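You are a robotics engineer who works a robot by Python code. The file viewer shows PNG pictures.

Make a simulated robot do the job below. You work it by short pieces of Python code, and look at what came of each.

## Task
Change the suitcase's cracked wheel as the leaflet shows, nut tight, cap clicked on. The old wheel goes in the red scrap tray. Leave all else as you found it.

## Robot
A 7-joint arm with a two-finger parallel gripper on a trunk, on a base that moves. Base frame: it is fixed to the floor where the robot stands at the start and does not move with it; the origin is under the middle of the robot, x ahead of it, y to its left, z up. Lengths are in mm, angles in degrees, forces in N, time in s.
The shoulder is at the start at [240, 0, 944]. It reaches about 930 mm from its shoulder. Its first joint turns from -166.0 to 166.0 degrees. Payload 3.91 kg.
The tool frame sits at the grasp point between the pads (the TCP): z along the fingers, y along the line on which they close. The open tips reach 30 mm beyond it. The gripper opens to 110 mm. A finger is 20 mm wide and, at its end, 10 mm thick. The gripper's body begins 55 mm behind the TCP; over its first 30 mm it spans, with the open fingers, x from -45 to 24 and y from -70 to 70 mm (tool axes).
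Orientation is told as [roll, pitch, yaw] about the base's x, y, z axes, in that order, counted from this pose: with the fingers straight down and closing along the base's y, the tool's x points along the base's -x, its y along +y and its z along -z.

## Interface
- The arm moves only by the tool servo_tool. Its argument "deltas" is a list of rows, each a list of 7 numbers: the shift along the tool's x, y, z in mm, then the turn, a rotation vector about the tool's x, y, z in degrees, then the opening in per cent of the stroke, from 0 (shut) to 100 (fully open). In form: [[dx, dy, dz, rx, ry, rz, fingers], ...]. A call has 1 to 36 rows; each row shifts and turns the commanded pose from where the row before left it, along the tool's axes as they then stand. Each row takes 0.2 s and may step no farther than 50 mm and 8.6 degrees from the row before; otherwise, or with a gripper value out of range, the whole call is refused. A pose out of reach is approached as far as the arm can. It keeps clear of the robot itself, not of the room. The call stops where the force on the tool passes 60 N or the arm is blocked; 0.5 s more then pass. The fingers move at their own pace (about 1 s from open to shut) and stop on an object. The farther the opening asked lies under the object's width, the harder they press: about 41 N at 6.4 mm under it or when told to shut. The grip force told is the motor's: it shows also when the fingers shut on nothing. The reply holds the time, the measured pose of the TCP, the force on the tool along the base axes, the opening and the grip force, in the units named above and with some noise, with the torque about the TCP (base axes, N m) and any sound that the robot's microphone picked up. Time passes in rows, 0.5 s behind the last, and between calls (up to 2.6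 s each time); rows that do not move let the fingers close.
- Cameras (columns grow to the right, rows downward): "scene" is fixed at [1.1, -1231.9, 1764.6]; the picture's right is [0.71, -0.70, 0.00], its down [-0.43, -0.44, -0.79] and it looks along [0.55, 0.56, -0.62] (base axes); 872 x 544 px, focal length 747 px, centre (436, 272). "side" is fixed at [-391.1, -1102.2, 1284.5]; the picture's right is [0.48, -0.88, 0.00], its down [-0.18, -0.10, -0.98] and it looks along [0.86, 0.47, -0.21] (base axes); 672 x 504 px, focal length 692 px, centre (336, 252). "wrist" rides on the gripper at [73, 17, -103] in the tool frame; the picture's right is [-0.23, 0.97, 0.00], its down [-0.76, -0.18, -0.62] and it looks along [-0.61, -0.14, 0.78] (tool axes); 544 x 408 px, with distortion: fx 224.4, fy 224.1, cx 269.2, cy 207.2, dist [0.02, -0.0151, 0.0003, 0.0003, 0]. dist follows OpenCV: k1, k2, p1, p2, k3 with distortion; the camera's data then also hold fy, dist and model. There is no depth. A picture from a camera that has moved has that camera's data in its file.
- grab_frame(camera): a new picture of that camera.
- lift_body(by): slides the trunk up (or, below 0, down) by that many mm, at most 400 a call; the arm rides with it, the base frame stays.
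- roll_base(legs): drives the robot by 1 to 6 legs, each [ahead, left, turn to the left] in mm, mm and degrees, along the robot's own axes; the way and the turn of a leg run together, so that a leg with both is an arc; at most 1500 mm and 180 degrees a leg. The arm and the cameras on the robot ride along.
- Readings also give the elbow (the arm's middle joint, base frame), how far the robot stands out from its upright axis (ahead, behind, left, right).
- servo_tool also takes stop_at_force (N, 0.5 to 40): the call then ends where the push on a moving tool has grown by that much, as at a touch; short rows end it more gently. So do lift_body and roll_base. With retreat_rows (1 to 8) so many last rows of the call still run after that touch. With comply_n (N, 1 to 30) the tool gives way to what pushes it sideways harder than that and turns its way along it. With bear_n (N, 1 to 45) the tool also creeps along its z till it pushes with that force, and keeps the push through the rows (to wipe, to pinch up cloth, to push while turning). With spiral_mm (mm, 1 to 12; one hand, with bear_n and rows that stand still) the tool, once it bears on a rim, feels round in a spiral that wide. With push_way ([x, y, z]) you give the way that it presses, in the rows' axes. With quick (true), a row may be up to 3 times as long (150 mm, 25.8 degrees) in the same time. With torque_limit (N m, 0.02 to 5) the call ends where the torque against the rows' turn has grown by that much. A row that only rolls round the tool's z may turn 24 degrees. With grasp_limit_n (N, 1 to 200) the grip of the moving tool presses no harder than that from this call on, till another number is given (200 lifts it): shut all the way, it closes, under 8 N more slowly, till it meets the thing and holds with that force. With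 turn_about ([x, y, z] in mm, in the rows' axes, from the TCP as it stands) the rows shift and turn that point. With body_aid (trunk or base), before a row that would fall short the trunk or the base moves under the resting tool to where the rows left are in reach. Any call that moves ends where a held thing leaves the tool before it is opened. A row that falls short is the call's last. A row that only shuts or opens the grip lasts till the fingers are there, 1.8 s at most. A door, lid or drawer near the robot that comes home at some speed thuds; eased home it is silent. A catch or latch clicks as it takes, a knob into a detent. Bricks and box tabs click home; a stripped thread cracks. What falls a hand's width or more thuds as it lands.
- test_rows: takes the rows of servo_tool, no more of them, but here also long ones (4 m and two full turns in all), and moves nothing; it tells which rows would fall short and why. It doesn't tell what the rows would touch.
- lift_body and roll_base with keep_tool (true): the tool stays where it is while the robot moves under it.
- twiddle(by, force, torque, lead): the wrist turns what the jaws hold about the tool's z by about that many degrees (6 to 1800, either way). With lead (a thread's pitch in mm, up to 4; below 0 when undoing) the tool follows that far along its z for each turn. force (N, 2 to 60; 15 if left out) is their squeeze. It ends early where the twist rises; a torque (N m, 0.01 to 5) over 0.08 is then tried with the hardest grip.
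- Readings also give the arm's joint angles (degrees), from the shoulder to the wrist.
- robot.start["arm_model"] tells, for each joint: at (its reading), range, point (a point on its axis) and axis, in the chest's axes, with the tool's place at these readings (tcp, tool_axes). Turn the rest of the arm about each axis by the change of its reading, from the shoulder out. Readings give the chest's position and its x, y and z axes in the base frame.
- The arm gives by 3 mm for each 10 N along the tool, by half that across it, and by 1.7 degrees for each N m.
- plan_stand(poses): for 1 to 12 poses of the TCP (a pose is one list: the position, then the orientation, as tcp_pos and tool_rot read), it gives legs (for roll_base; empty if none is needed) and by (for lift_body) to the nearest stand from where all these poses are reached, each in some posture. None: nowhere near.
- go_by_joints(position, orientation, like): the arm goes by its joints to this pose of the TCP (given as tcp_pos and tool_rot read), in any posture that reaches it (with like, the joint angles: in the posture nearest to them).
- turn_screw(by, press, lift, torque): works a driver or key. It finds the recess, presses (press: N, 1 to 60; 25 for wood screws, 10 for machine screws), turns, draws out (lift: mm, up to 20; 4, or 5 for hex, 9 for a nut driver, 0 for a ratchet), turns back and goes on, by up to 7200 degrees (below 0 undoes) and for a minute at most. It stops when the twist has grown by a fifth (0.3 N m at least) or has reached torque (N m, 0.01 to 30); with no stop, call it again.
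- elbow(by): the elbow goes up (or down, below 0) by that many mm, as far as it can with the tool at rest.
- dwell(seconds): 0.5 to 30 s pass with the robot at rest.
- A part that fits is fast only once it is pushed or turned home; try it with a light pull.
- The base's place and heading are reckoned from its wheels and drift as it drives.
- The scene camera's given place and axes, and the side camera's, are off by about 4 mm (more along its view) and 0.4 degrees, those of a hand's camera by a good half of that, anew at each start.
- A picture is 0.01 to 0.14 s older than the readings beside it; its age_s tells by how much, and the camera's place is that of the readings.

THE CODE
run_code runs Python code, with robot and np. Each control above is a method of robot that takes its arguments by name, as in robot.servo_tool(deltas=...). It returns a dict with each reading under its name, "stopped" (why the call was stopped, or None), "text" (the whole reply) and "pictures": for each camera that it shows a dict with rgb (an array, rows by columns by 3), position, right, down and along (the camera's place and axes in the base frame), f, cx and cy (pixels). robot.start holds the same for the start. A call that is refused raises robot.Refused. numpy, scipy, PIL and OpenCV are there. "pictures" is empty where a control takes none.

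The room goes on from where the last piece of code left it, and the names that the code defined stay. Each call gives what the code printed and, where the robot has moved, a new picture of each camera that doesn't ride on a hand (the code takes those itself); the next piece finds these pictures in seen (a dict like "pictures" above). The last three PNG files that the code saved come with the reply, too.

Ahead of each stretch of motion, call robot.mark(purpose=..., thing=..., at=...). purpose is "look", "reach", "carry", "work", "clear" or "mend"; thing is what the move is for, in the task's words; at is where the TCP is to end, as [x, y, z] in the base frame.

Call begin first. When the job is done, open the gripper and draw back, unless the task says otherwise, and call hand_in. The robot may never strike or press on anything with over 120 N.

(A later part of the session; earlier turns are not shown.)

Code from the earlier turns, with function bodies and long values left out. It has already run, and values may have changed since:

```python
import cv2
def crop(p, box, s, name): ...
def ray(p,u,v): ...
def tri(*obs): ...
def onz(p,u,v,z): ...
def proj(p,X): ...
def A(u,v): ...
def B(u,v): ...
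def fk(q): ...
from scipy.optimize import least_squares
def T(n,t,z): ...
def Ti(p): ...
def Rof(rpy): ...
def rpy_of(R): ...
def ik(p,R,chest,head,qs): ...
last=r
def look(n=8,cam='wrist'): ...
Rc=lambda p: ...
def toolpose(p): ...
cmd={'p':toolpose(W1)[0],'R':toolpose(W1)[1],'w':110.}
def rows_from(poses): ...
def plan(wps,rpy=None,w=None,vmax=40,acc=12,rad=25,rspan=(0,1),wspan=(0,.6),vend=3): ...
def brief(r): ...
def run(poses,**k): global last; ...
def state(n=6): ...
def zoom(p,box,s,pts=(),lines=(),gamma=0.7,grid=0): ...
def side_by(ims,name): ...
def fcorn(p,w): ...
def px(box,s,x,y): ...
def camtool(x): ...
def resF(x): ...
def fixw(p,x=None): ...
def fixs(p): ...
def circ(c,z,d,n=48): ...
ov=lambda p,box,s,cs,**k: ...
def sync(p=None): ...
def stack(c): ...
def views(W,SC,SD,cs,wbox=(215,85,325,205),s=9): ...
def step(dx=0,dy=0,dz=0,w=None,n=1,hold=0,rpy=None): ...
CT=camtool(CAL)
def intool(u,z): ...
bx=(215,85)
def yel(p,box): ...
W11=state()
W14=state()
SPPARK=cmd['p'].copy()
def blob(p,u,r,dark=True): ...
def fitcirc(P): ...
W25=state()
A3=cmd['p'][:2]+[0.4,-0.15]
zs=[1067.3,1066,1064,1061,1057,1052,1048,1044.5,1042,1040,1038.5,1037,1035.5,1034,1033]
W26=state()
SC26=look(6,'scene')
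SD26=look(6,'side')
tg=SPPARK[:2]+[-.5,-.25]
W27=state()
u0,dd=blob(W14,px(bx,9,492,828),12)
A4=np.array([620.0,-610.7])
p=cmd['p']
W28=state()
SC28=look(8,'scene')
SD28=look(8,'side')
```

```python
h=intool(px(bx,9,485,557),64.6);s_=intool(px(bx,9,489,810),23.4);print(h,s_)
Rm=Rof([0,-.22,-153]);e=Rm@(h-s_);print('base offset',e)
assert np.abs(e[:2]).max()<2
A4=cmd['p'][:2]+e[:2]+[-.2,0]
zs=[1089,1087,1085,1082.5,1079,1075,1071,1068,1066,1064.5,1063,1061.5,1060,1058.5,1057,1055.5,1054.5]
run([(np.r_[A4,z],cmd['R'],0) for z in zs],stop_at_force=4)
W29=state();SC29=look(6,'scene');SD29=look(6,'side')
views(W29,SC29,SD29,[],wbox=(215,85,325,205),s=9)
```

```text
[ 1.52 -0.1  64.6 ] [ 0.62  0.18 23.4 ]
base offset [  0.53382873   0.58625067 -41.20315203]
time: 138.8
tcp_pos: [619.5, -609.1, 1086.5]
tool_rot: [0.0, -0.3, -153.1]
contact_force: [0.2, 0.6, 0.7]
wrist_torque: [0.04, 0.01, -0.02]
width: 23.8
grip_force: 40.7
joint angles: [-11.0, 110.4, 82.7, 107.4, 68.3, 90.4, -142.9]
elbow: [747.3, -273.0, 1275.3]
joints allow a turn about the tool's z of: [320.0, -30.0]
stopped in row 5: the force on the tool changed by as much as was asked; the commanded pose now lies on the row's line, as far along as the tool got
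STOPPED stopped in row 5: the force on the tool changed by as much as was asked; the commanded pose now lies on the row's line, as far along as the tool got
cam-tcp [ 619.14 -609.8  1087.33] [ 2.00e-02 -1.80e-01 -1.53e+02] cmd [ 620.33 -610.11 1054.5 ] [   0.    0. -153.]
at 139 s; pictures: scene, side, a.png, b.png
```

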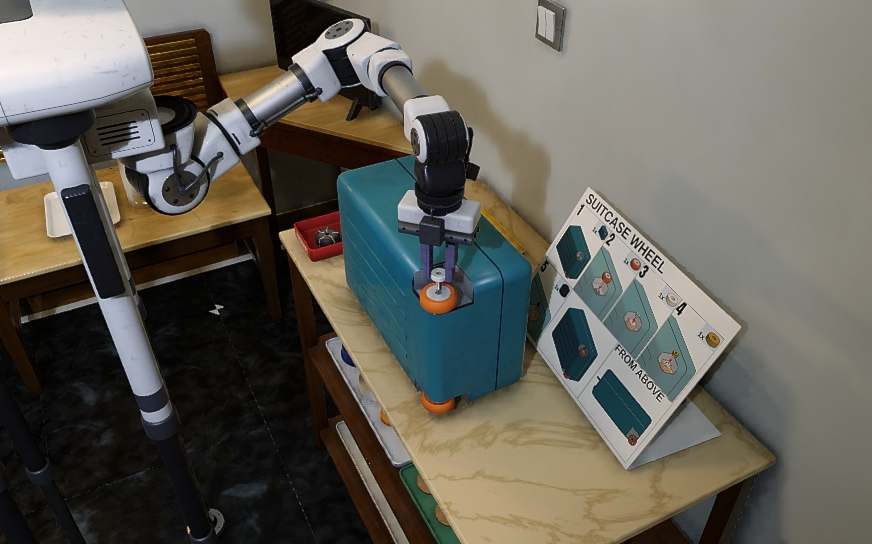

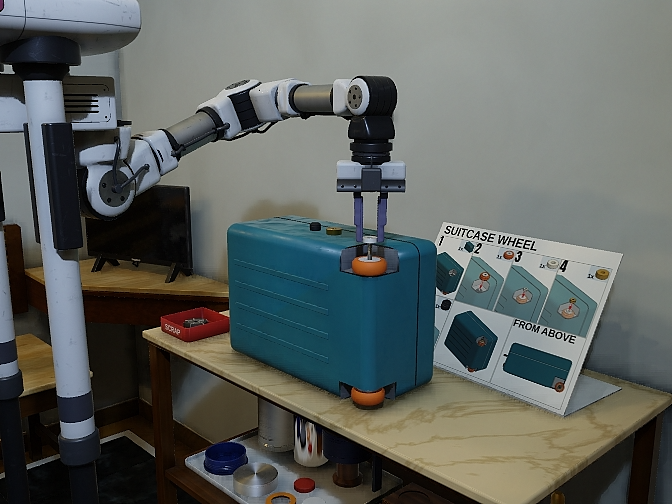

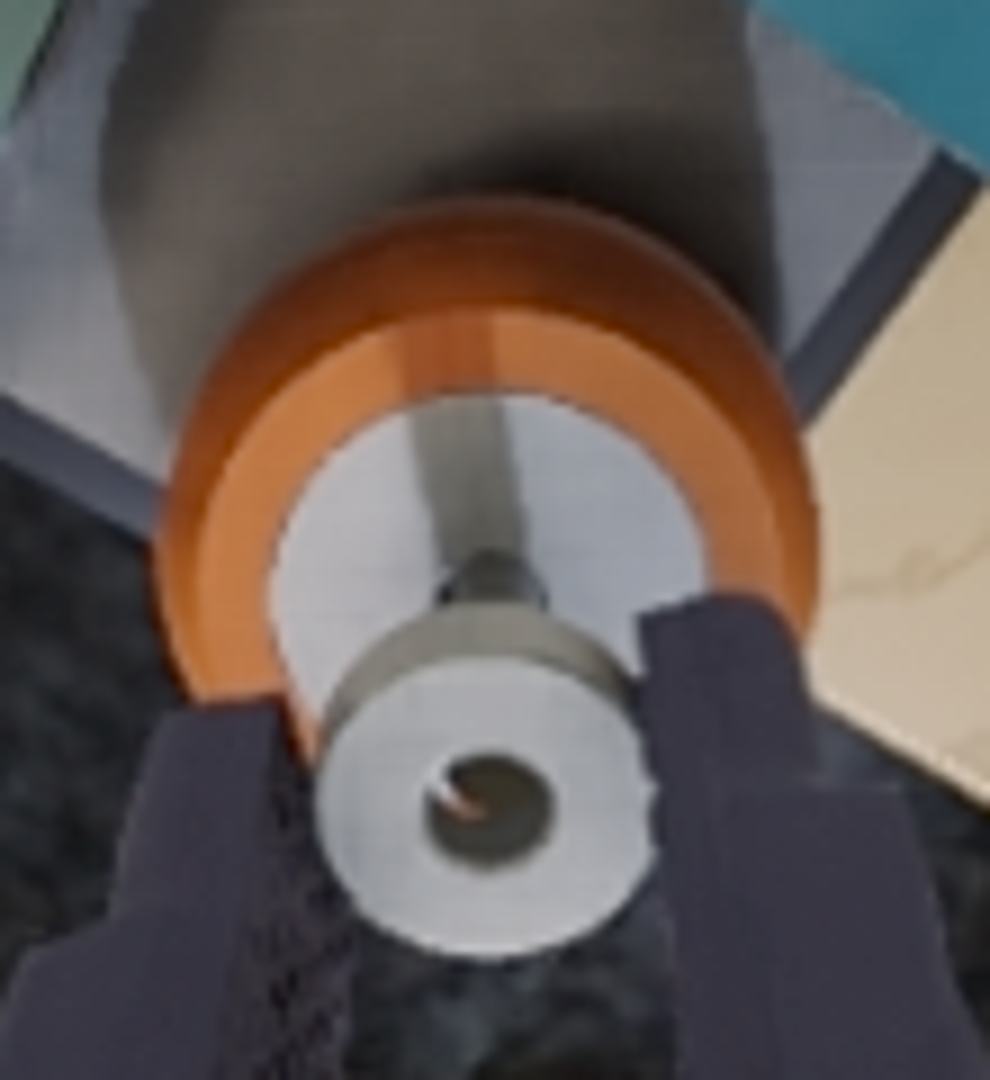

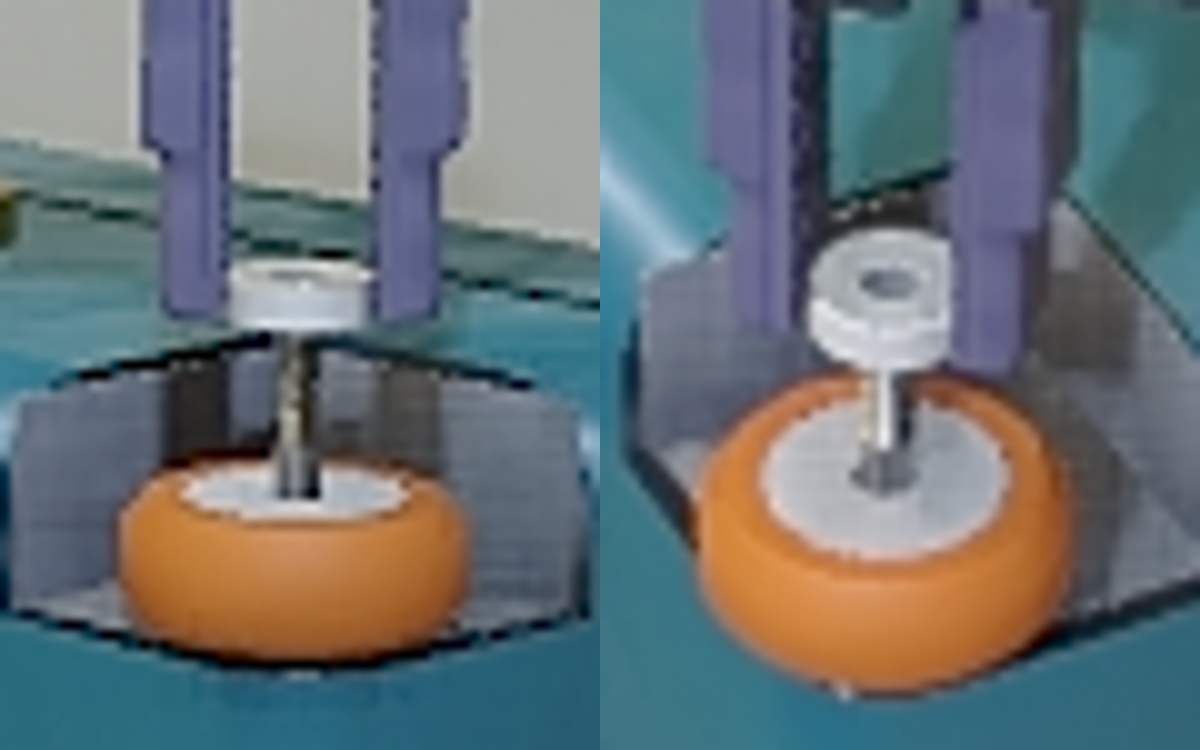

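```python
def edgefit(p,z,c0,r0,angs,span=2.5,chan=lambda a:a[...,2]-a[...,0]):
    im=p['rgb'].astype(np.float32);P=[]
    rs=np.arange(r0-span,r0+span,.05)
    for a in np.radians(angs):
        X=np.stack([c0[0]+rs*np.cos(a),c0[1]+rs*np.sin(a),np.full_like(rs,z)],1);u=proj(CT,X).astype(np.float32)
        v=chan(cv2.remap(im,u[None,:,0],u[None,:,1],cv2.INTER_LINEAR)[0]);lo,hi=v[-10:].mean(),v[:10].mean()
        if abs(hi-lo)<12: continue
        k=np.clip((v-lo)/(hi-lo),0,1).sum();r=rs[0]+k*.05;P.append([c0[0]+r*np.cos(a),c0[1]+r*np.sin(a)])
    P=np.array(P);f=least_squares(lambda x:np.linalg.norm(P-x[:2],axis=1)-x[2],[*c0,r0],loss='soft_l1',f_scale=.15);return f.x.round(2),len(P),np.abs(f.fun).mean().round(2)
gb=lambda a:a[...,1]+a[...,2]
an=[a for a in range(-95,105,4) if not -12<a<25]
print('hub W28',edgefit(W28,64.6,[1.3,0],18.5,an,chan=gb))
print('hub W29',edgefit(W29,59.8,[0,0],18.5,an,chan=gb))
print('hub W26',edgefit(W26,10.5,[0,0],18.5,an,chan=gb),edgefit(W25,10.5,[0,0],18.5,range(0,360,5),chan=gb))
print('spacer',edgefit(W29,23.4,[.5,0],4.7,range(0,360,6),span=1.5,chan=gb),edgefit(W27,23.4,[.5,0],4.7,range(0,360,6),span=1.5,chan=gb),edgefit(W27,23.4,[.5,0],12.2,range(0,360,6),span=1.5,chan=gb))
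zoom(W29,(254,158,284,188),32,gamma=.5,lines=[proj(CT,circ([.5,.15],z,9.4)) for z in (23.4,31.4)]).save('a.png')
```

```text
hub W28 (array([ 0.56, -0.37, 18.6 ]), 41, np.float64(0.08))
hub W29 (array([-1.27, -0.23, 18.63]), 41, np.float64(0.09))
hub W26 (array([ 0.18,  0.17, 18.43]), 41, np.float64(0.06)) (array([ 0.17,  0.17, 18.43]), 72, np.float64(0.07))
spacer (array([0.39, 0.13, 4.69]), 59, np.float64(0.09)) (array([0.25, 0.38, 4.59]), 60, np.float64(0.05)) (array([ 0.19,  0.35, 12.23]), 60, np.float64(0.09))
at 139 s; pictures: a.png
```

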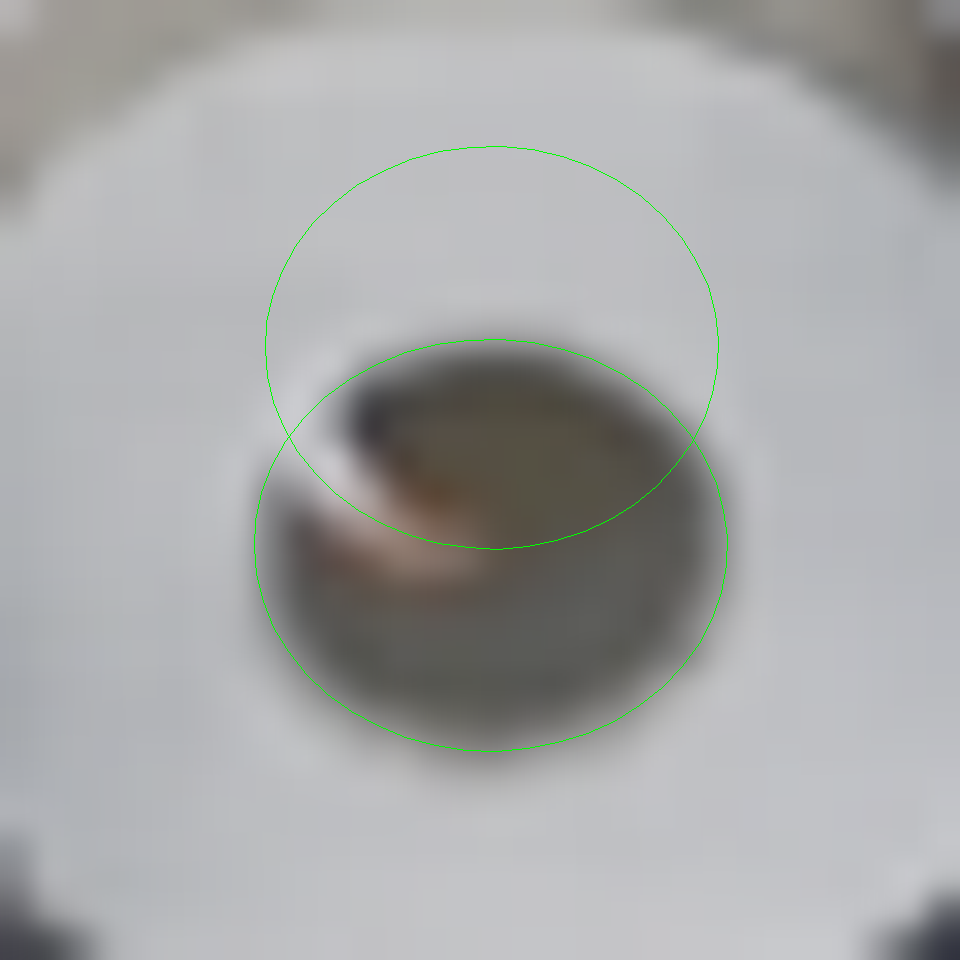

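```python
cmd['p']=np.r_[A4,1086.9]
run(step(-1.2,0.25,-0.3,n=1))
Wt=look(4);print(edgefit(Wt,60,[0,0],18.5,an,chan=gb))
run(step(hold=9),bear_n=6,spiral_mm=2)
W30=state();SC30=look(6,'scene');SD30=look(6,'side')
views(W30,SC30,SD30,[],wbox=(215,85,325,205),s=9)
```

```text
time: 139.0
tcp_pos: [619.5, -609.1, 1086.5]
tool_rot: [0.0, -0.3, -153.1]
contact_force: [-0.8, 0.0, 0.6]
wrist_torque: [0.0, 0.01, 0.0]
width: 23.8
grip_force: 40.8
joint angles: [-11.0, 110.4, 82.7, 107.4, 68.3, 90.4, -142.9]
elbow: [747.3, -273.0, 1275.3]
joints allow a turn about the tool's z of: [320.0, -30.0]
(array([-1.34, -0.25, 18.66]), 41, np.float64(0.08))
time: 145.3
tcp_pos: [618.5, -611.1, 1056.8]
tool_rot: [-0.1, -0.1, -153.0]
contact_force: [0.0, 1.0, 0.8]
mean force: [-0.13, 0.2, 2.85]
wrist_torque: [0.01, 0.0, 0.01]
width: 23.8
grip_force: 41.4
joint angles: [-10.5, 108.9, 85.8, 108.8, 70.7, 87.8, -143.8]
elbow: [752.9, -276.0, 1263.3]
joints allow a turn about the tool's z of: [320.0, -30.0]
the tool went since the first touch: [-0.8, -1.3, -8.2]
stopped in row 10: it sank and bears again, or is held from two sides; the commanded pose is now the measured one
STOPPED stopped in row 10: it sank and bears again, or is held from two sides; the commanded pose is now the measured one
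cam-tcp [ 616.87 -610.99 1057.21] [-1.6000e-01  1.1000e-01 -1.5298e+02] cmd [ 619.38 -610.88 1087.2 ] [   0.    0. -153.]
at 145 s; pictures: scene, side, a.png, b.png
```

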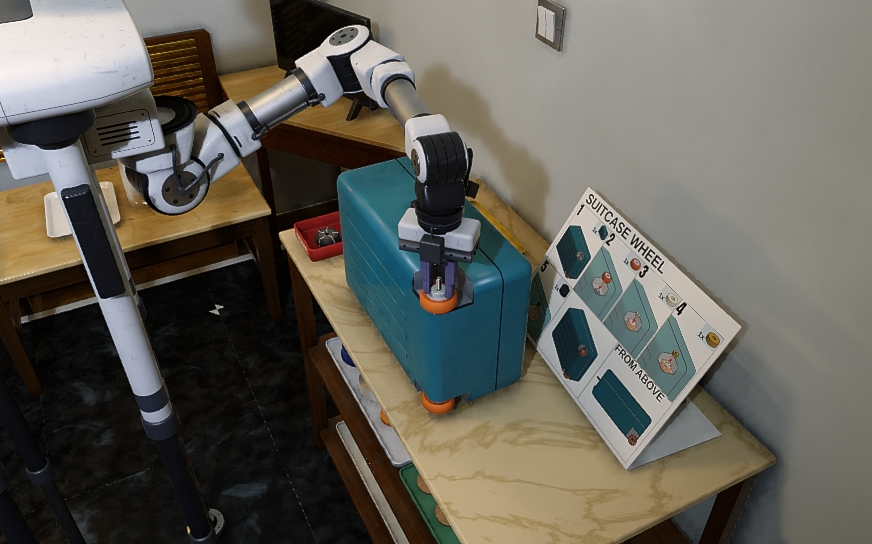

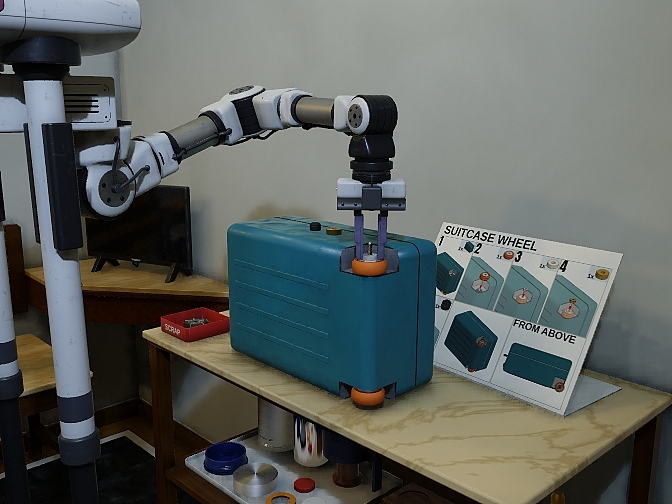

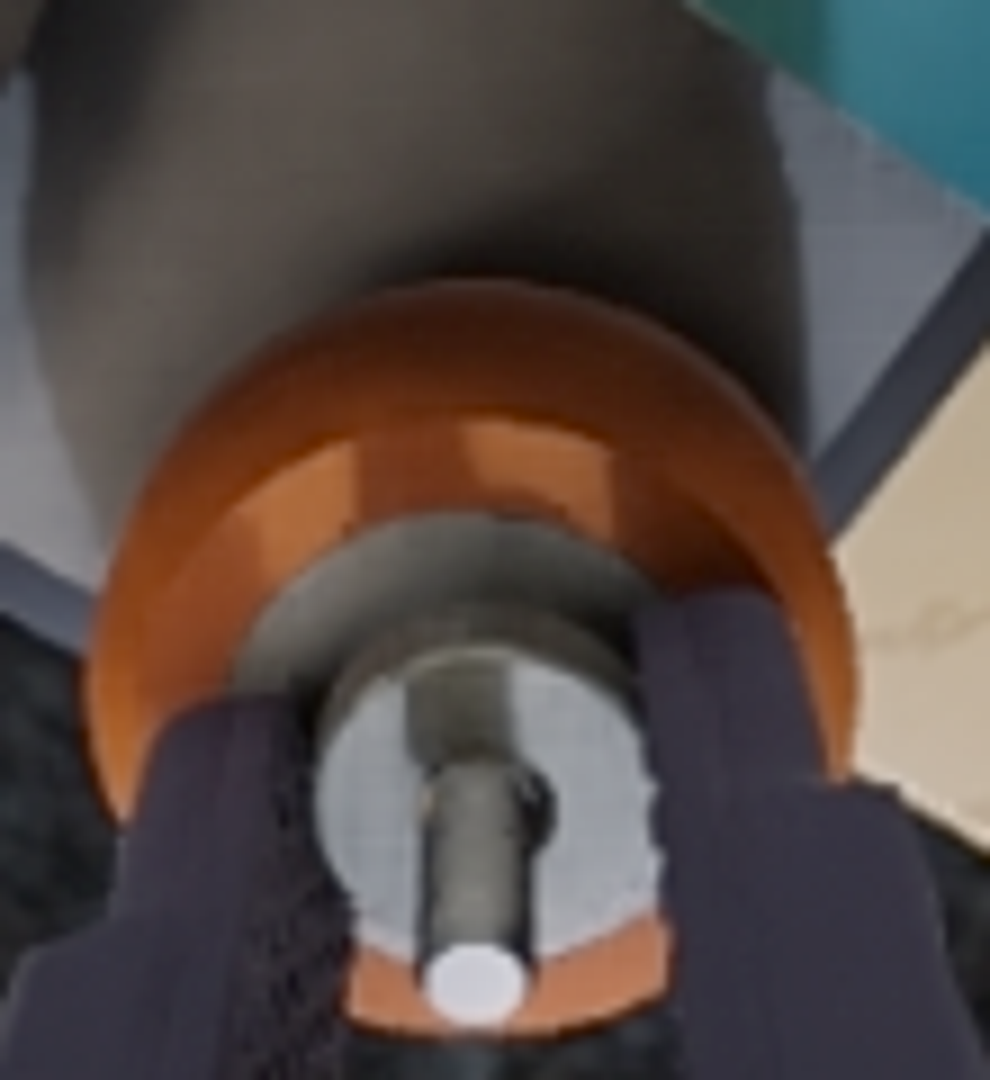

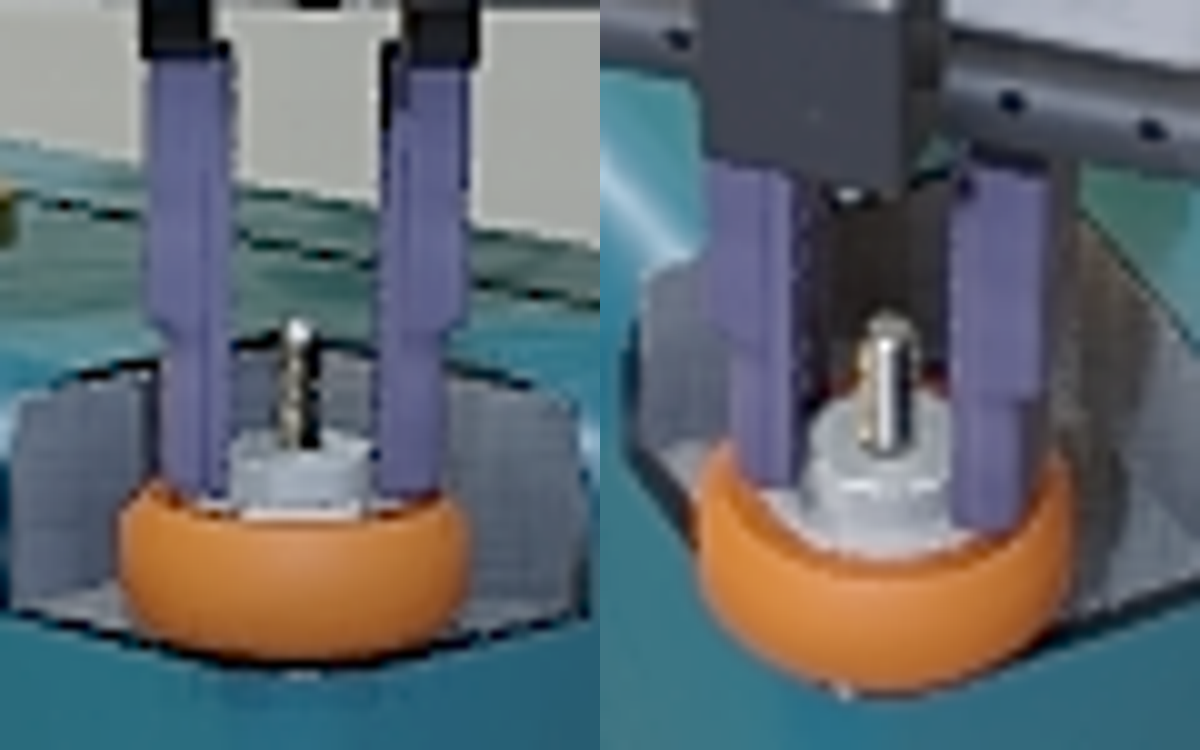

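```python
cmd['p']=np.array([618.2,-611.1,1057.1]);cmd['R']=Rof([-.1,-.05,-153])
robot.mark(purpose='clear',thing='spacer',at=[618,-611,1100])
run(step(w=40))
tg=np.array([723.9,-485.2])
robot.mark(purpose='reach',thing='nut',at=[*map(float,tg),1071.3])
p=cmd['p']
run(plan([[p[0],p[1],1103],[*tg,1100],[*tg,1071.3]],rpy=[0,0.1,-153],rad=14,vmax=28,acc=8))
W31=state()
zoom(W31,(215,85,325,205),9).save('a.png')
rg=lambda a:a[...,0]+a[...,1]
print(edgefit(W11,21,[0,0],4.5,range(0,360,6),span=2,chan=rg),edgefit(W31,21,[0,0],4.5,range(0,360,6),span=3,chan=rg))
```

```text
time: 146.1
tcp_pos: [618.5, -611.1, 1056.8]
tool_rot: [-0.1, -0.1, -153.0]
contact_force: [0.6, -0.3, 0.4]
mean force: [0.32, -0.36, 0.17]
wrist_torque: [-0.01, -0.02, -0.02]
width: 39.5
grip_force: 0.2
joint angles: [-10.4, 108.9, 85.8, 108.8, 70.7, 87.8, -143.8]
elbow: [752.9, -276.0, 1263.3]
joints allow a turn about the tool's z of: [320.0, -30.0]
time: 148.8
tcp_pos: [723.6, -485.5, 1070.0]
tool_rot: [0.1, -0.1, -153.1]
contact_force: [-1.3, 0.0, 1.1]
wrist_torque: [0.03, -0.02, 0.03]
width: 39.5
grip_force: 0.2
joint angles: [-35.4, 106.0, 79.4, 116.4, 71.0, 92.0, -127.8]
elbow: [759.9, -125.6, 1250.0]
joints allow a turn about the tool's z of: [300.0, -50.0]
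cam-tcp [ 724.01 -484.57 1071.17] [ 1.6000e-01 -9.0000e-02 -1.5299e+02] cmd [ 723.9 -485.2 1071.3] [ 0.00e+00  1.00e-01 -1.53e+02]
(array([ 0.05, -0.08,  4.54]), 60, np.float64(0.07)) (array([-0.4 ,  0.02,  4.58]), 60, np.float64(0.07))
at 149 s; pictures: scene, side, a.png
```

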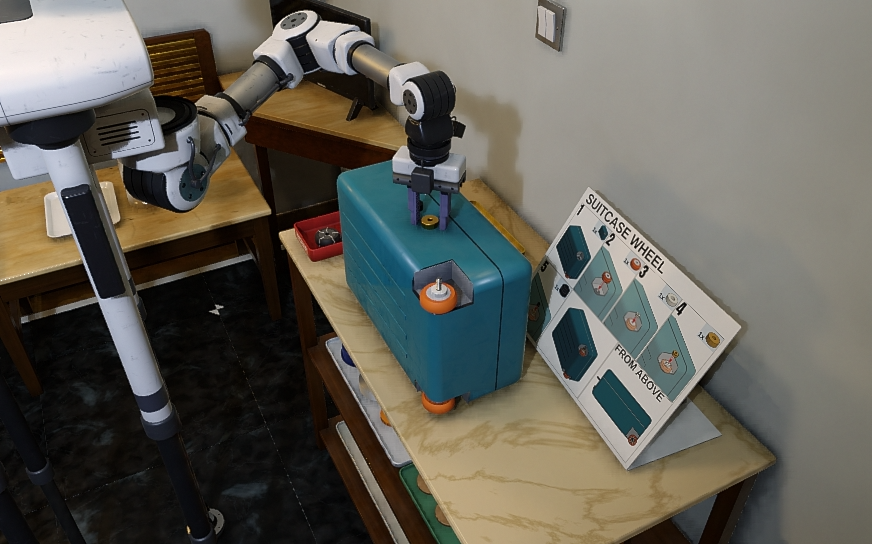

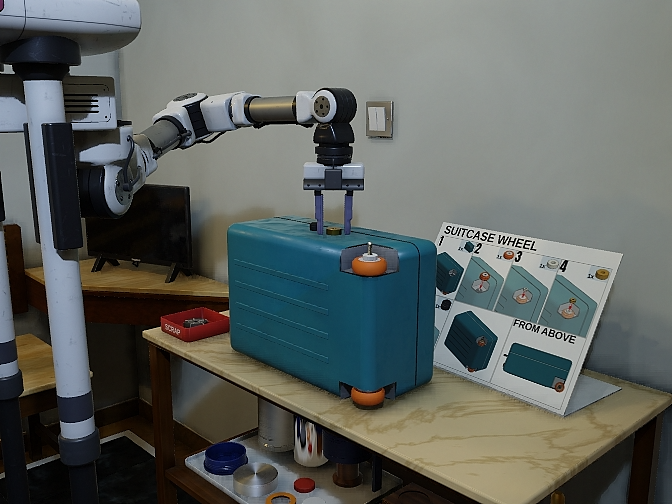

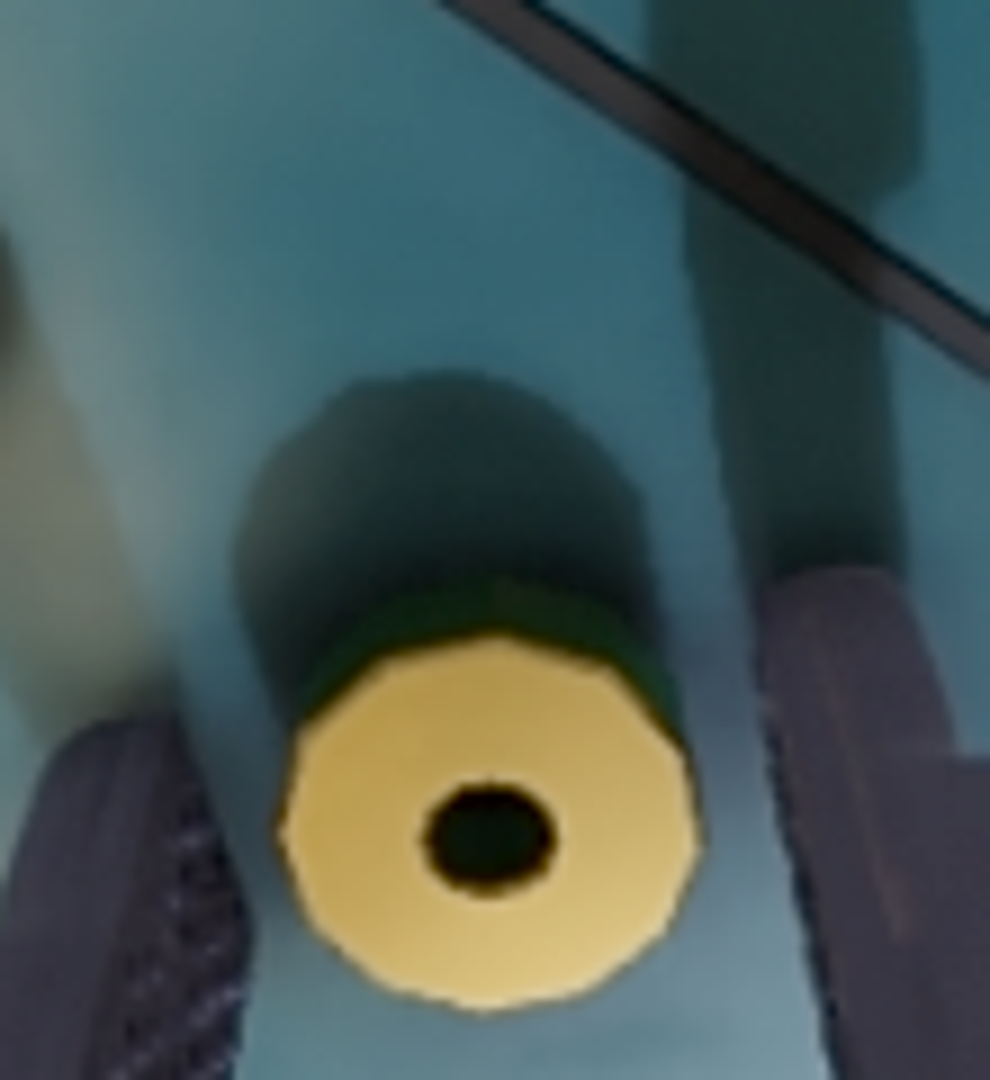

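```python
run(step(w=0))
assert 26<last['width']<30
A5=np.array([619.0,-610.7])
robot.mark(purpose='carry',thing='nut',at=[618.8,-610.6,1072])
p=cmd['p']
run(plan([[p[0],p[1],1104],[*A5,1106],[*A5,1090.5]],rad=[16,8],vmax=28,acc=7))
W32=state();SC32=look(8,'scene');SD32=look(8,'side')
views(W32,SC32,SD32,[],wbox=(215,85,325,205),s=9)
zt_=(last['tcp_pos'][2]+toolpose(W32)[0][2]+cmd['p'][2])/3
print(zt_,edgefit(W32,zt_-1027.1,[0,0],18.5,an,chan=gb),edgefit(W32,20.4,[0,0],4.5,range(0,360,6),span=2,chan=rg))
```

```text
time: 149.6
tcp_pos: [723.6, -485.4, 1070.0]
tool_rot: [0.0, -0.1, -153.1]
contact_force: [-0.5, 0.8, 0.2]
mean force: [0.07, 0.21, 0.04]
wrist_torque: [0.0, -0.03, -0.04]
width: 28.0
grip_force: 41.1
joint angles: [-35.4, 106.0, 79.4, 116.4, 71.0, 92.0, -127.8]
elbow: [759.9, -125.6, 1250.0]
joints allow a turn about the tool's z of: [300.0, -50.0]
time: 152.4
tcp_pos: [619.4, -611.2, 1089.3]
tool_rot: [0.1, -0.1, -153.1]
contact_force: [0.4, -0.8, -0.4]
wrist_torque: [0.01, 0.01, 0.04]
width: 28.0
grip_force: 40.9
joint angles: [-10.9, 111.6, 83.2, 106.9, 67.4, 89.8, -142.4]
elbow: [744.6, -273.1, 1282.2]
joints allow a turn about the tool's z of: [320.0, -30.0]
cam-tcp [ 620.91 -611.08 1090.34] [ 3.0000e-02 -2.0000e-01 -1.5303e+02] cmd [ 619.  -610.7 1090.5] [ 0.00e+00  1.00e-01 -1.53e+02]
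1090.0482757746954 (array([-0.47, -1.71, 18.61]), 40, np.float64(0.12)) (array([-0.34, -0.13,  4.73]), 60, np.float64(0.09))
at 152 s; pictures: scene, side, a.png, b.png
```

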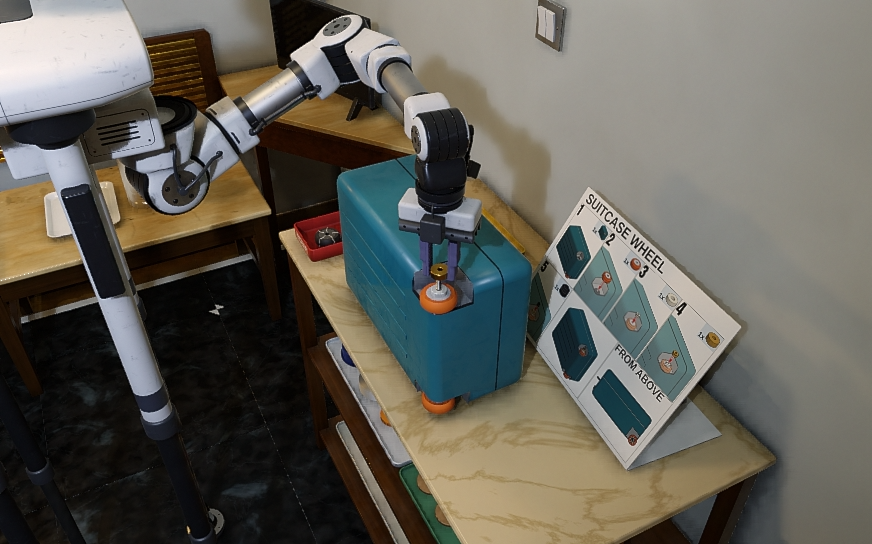

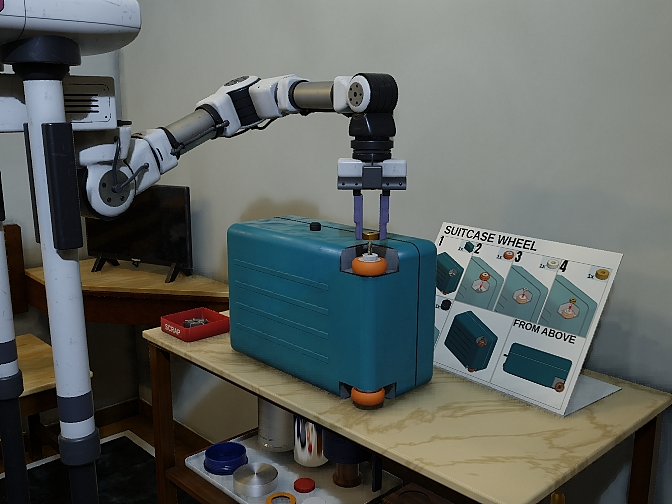

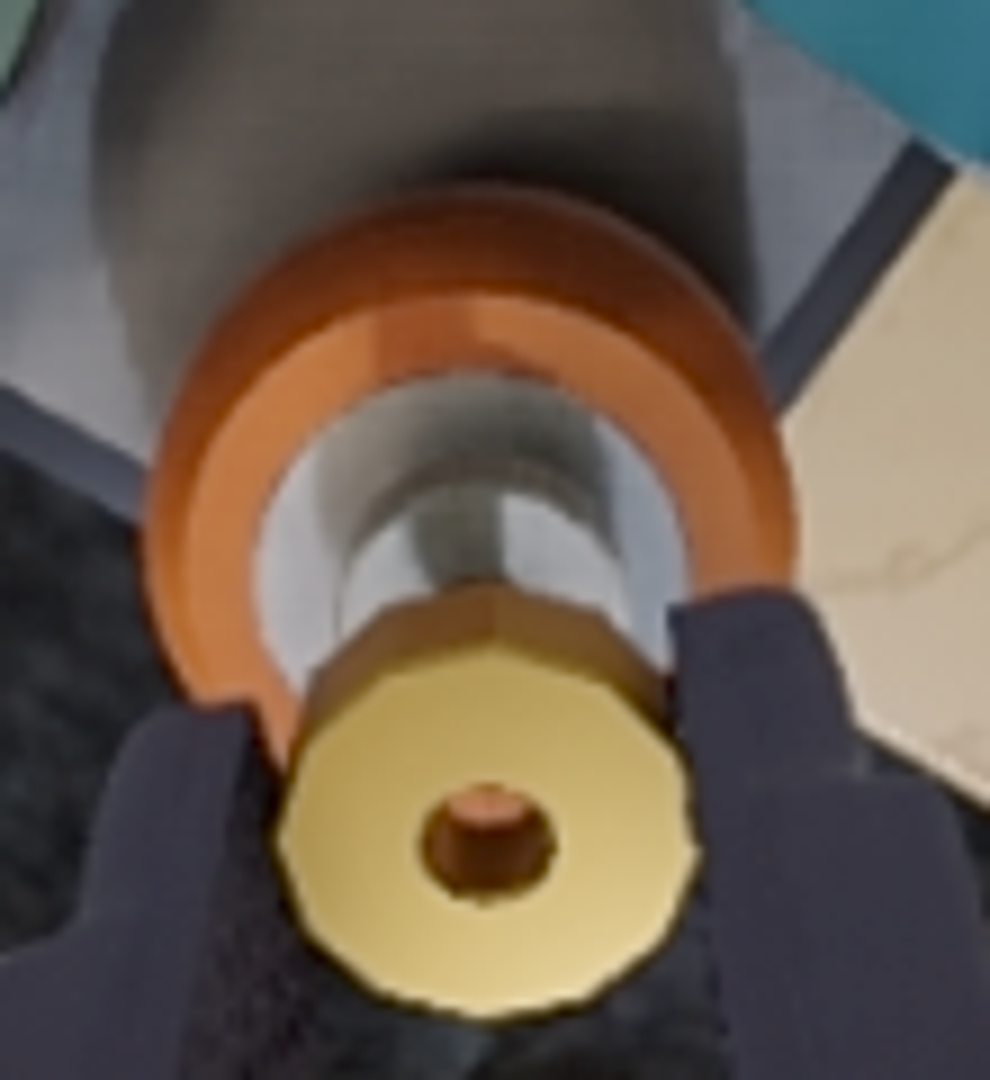

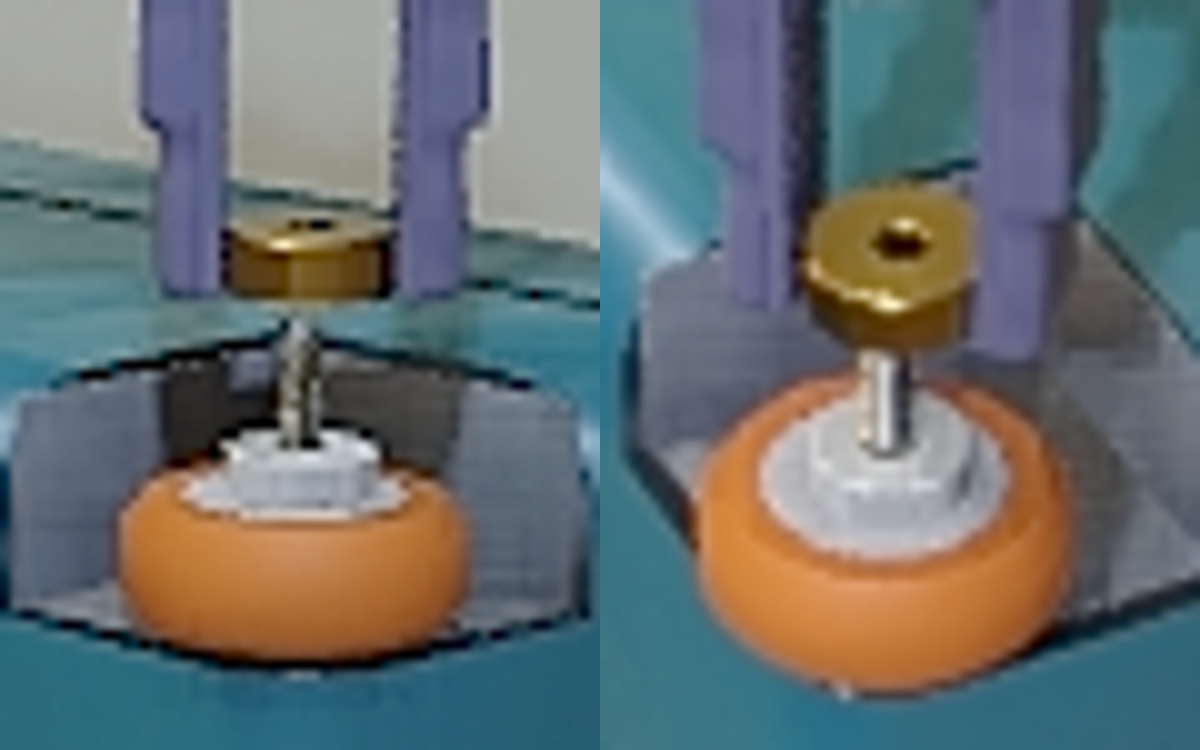

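```python
run(step(-0.2,-1.4,2.2,n=1,hold=1))
Wt=look(4);zt_=(last['tcp_pos'][2]+toolpose(Wt)[0][2]+cmd['p'][2]-.4)/3
h=edgefit(Wt,zt_-1027.1,[0,0],18.5,an,chan=gb);print(zt_,h)
assert np.hypot(h[0][0]+.3,h[0][1]+.5)<1.5
run(step(hold=5),bear_n=5,spiral_mm=2)
W33=state();SC33=look(6,'scene');SD33=look(6,'side')
views(W33,SC33,SD33,[],wbox=(215,85,325,205),s=9)
```

```text
time: 152.8
tcp_pos: [619.2, -612.2, 1086.7]
tool_rot: [0.1, -0.1, -153.1]
contact_force: [-0.8, 0.1, -1.5]
wrist_torque: [-0.01, -0.03, -0.02]
width: 28.0
grip_force: 41.0
joint angles: [-10.9, 111.5, 83.3, 107.2, 67.5, 89.6, -142.6]
elbow: [744.6, -274.3, 1281.4]
joints allow a turn about the tool's z of: [320.0, -30.0]
1088.018275538209 (array([ 0.41, -0.9 , 18.53]), 36, np.float64(0.16))
time: 159.4
tcp_pos: [617.4, -609.9, 1069.4]
tool_rot: [0.1, -0.1, -153.1]
contact_force: [-1.1, 3.1, -0.1]
mean force: [-0.57, -0.57, 2.48]
wrist_torque: [0.0, 0.03, 0.02]
width: 28.0
grip_force: 41.1
joint angles: [-10.8, 110.6, 85.2, 108.3, 68.9, 87.8, -143.0]
elbow: [745.3, -274.8, 1273.6]
joints allow a turn about the tool's z of: [320.0, -30.0]
the tool went since the first touch: [0.0, 0.0, 0.0]
stopped in row 6: it sank and bears again, or is held from two sides; the commanded pose is now the measured one
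STOPPED stopped in row 6: it sank and bears again, or is held from two sides; the commanded pose is now the measured one
cam-tcp [ 618.06 -609.66 1069.3 ] [ 1.4000e-01 -1.1000e-01 -1.5299e+02] cmd [ 618.19 -609.54 1088.3 ] [ 0.00e+00  1.00e-01 -1.53e+02]
at 159 s; pictures: scene, side, a.png, b.png
```

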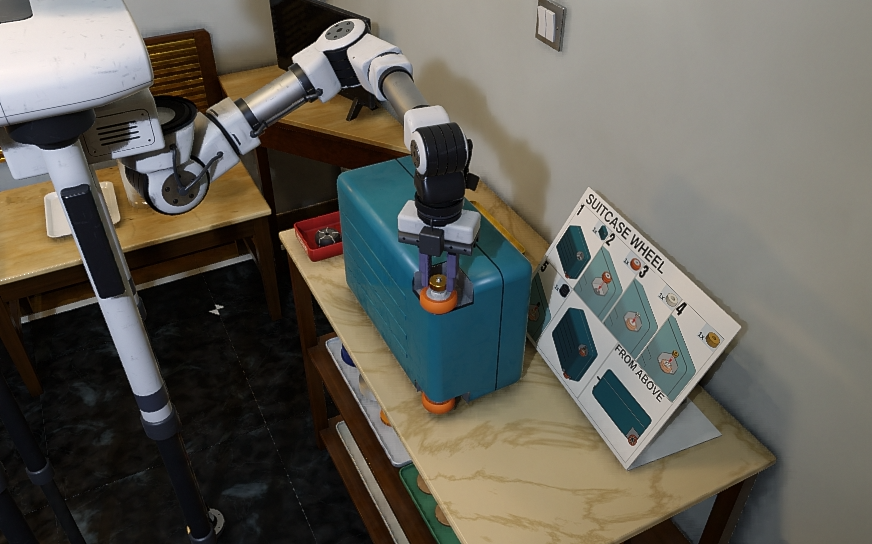

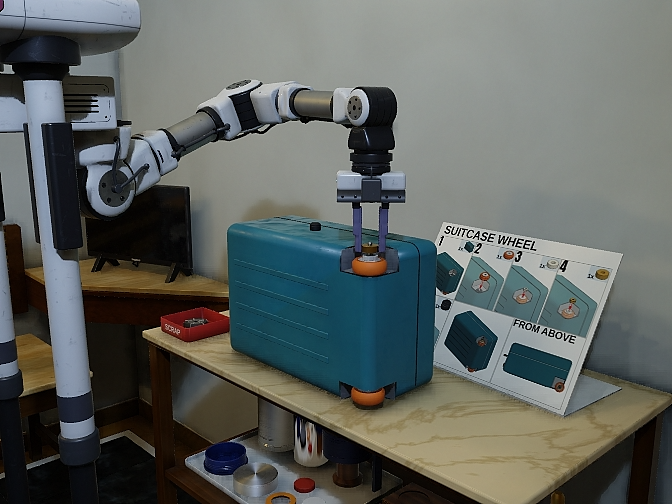

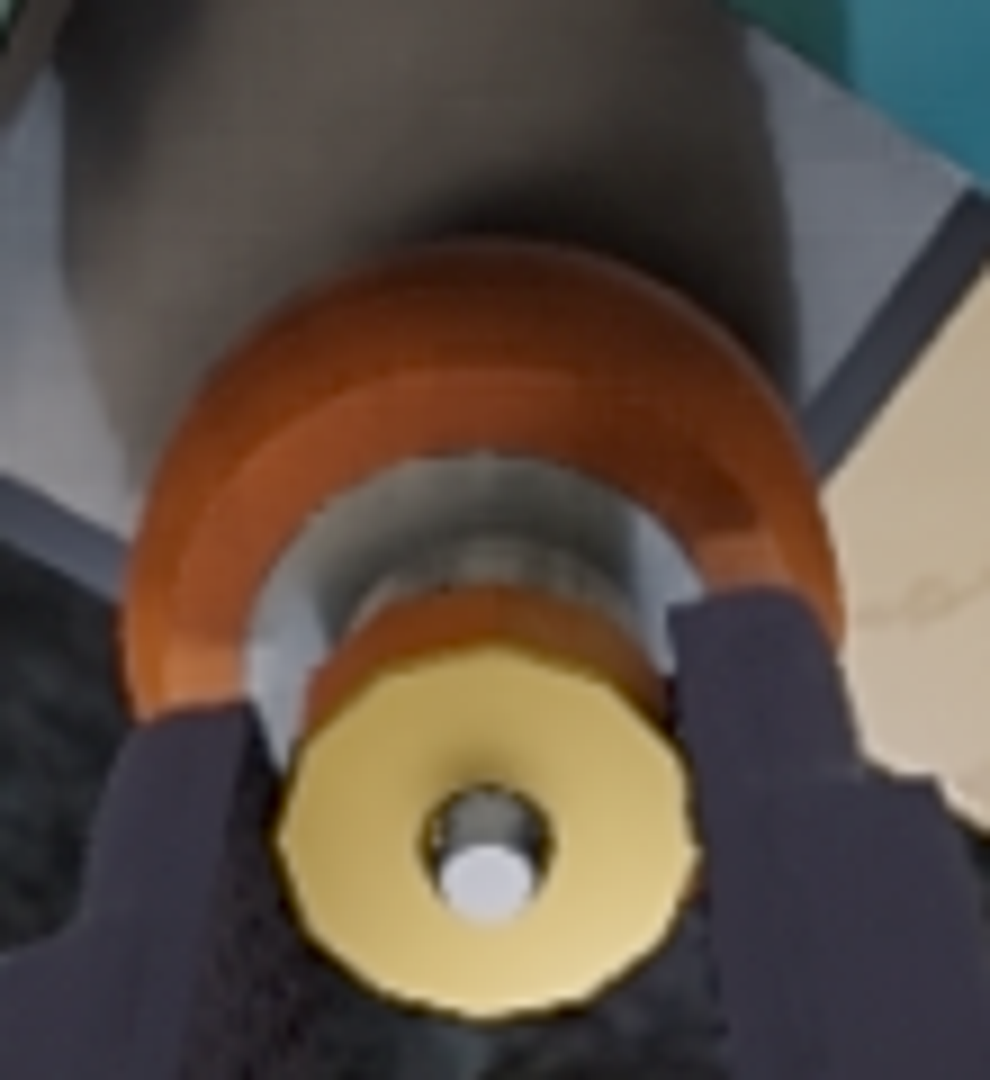

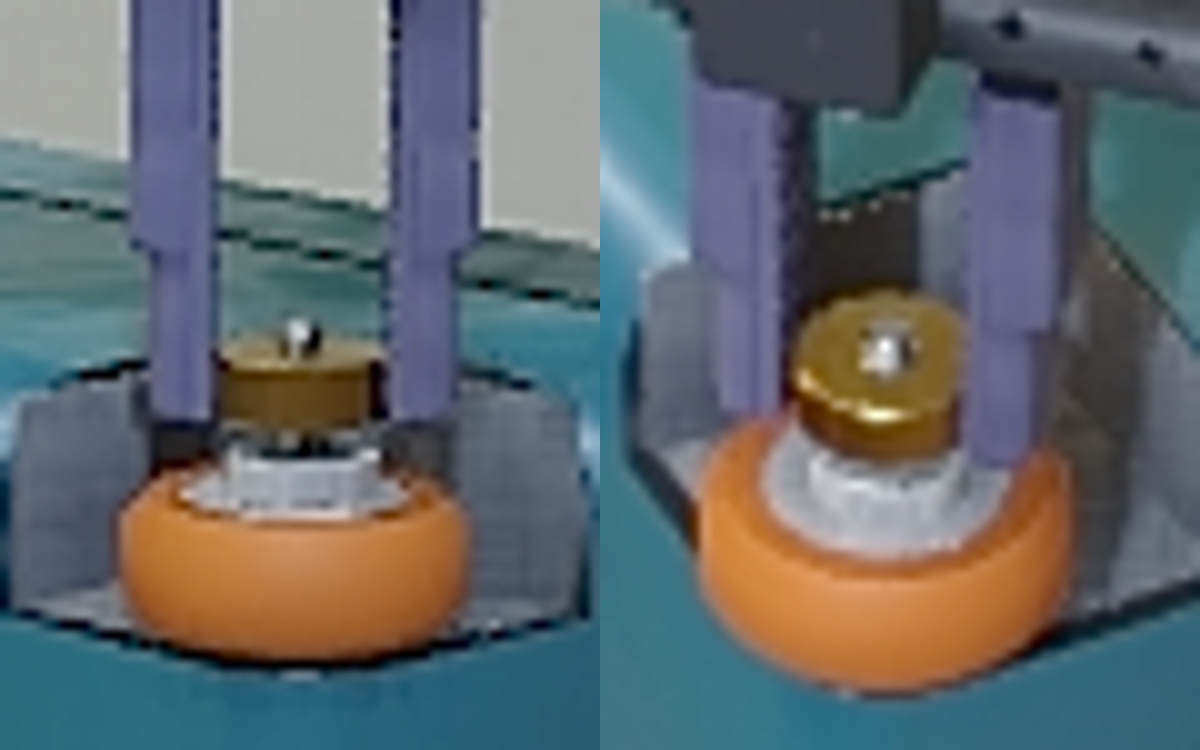

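```python
robot.mark(purpose='work',thing='nut',at=[618.2,-610,1065])
r=robot.twiddle(by=1800,force=20,torque=0.7,lead=1.25);print(r['text']);last=r
W34=state();SC34=look(6,'scene');SD34=look(6,'side')
views(W34,SC34,SD34,[],wbox=(215,85,325,205),s=9)
```

```text
time: 219.0
tcp_pos: [618.7, -611.2, 1063.2]
tool_rot: [0.1, 0.8, 13.7]
contact_force: [-0.5, -0.3, 0.3]
mean force: [0.2, 0.15, -0.24]
wrist_torque: [0.01, 0.03, 0.04]
width: 43.5
grip_force: 0.0
joint angles: [-10.3, 104.5, 81.8, 108.4, 72.9, 92.5, 48.5]
elbow: [758.6, -276.2, 1238.9]
trunk travel left (down, up): [-660.0, 22.0]
robot x, y, heading: [195.6, -118.1, -18.2]
stands out: [655.0, 340.0, 340.0, 393.0]
chest position: [323.8, -164.6, 1145.0]
chest axes: [[0.9504, -0.311, 0.0], [0.311, 0.9504, 0.0], [0.0, 0.0, 1.0]]
fingers rolled: 1438.0
strokes: 10
stopped: it turns too hard, or the strokes slip, at about 0.62 N m
cam-tcp [ 618.88 -610.48 1064.89] [ 0.11  0.85 13.81] cmd [ 618.19 -609.54 1088.3 ] [ 0.00e+00  1.00e-01 -1.53e+02]
at 219 s; pictures: scene, side, a.png, b.png
```

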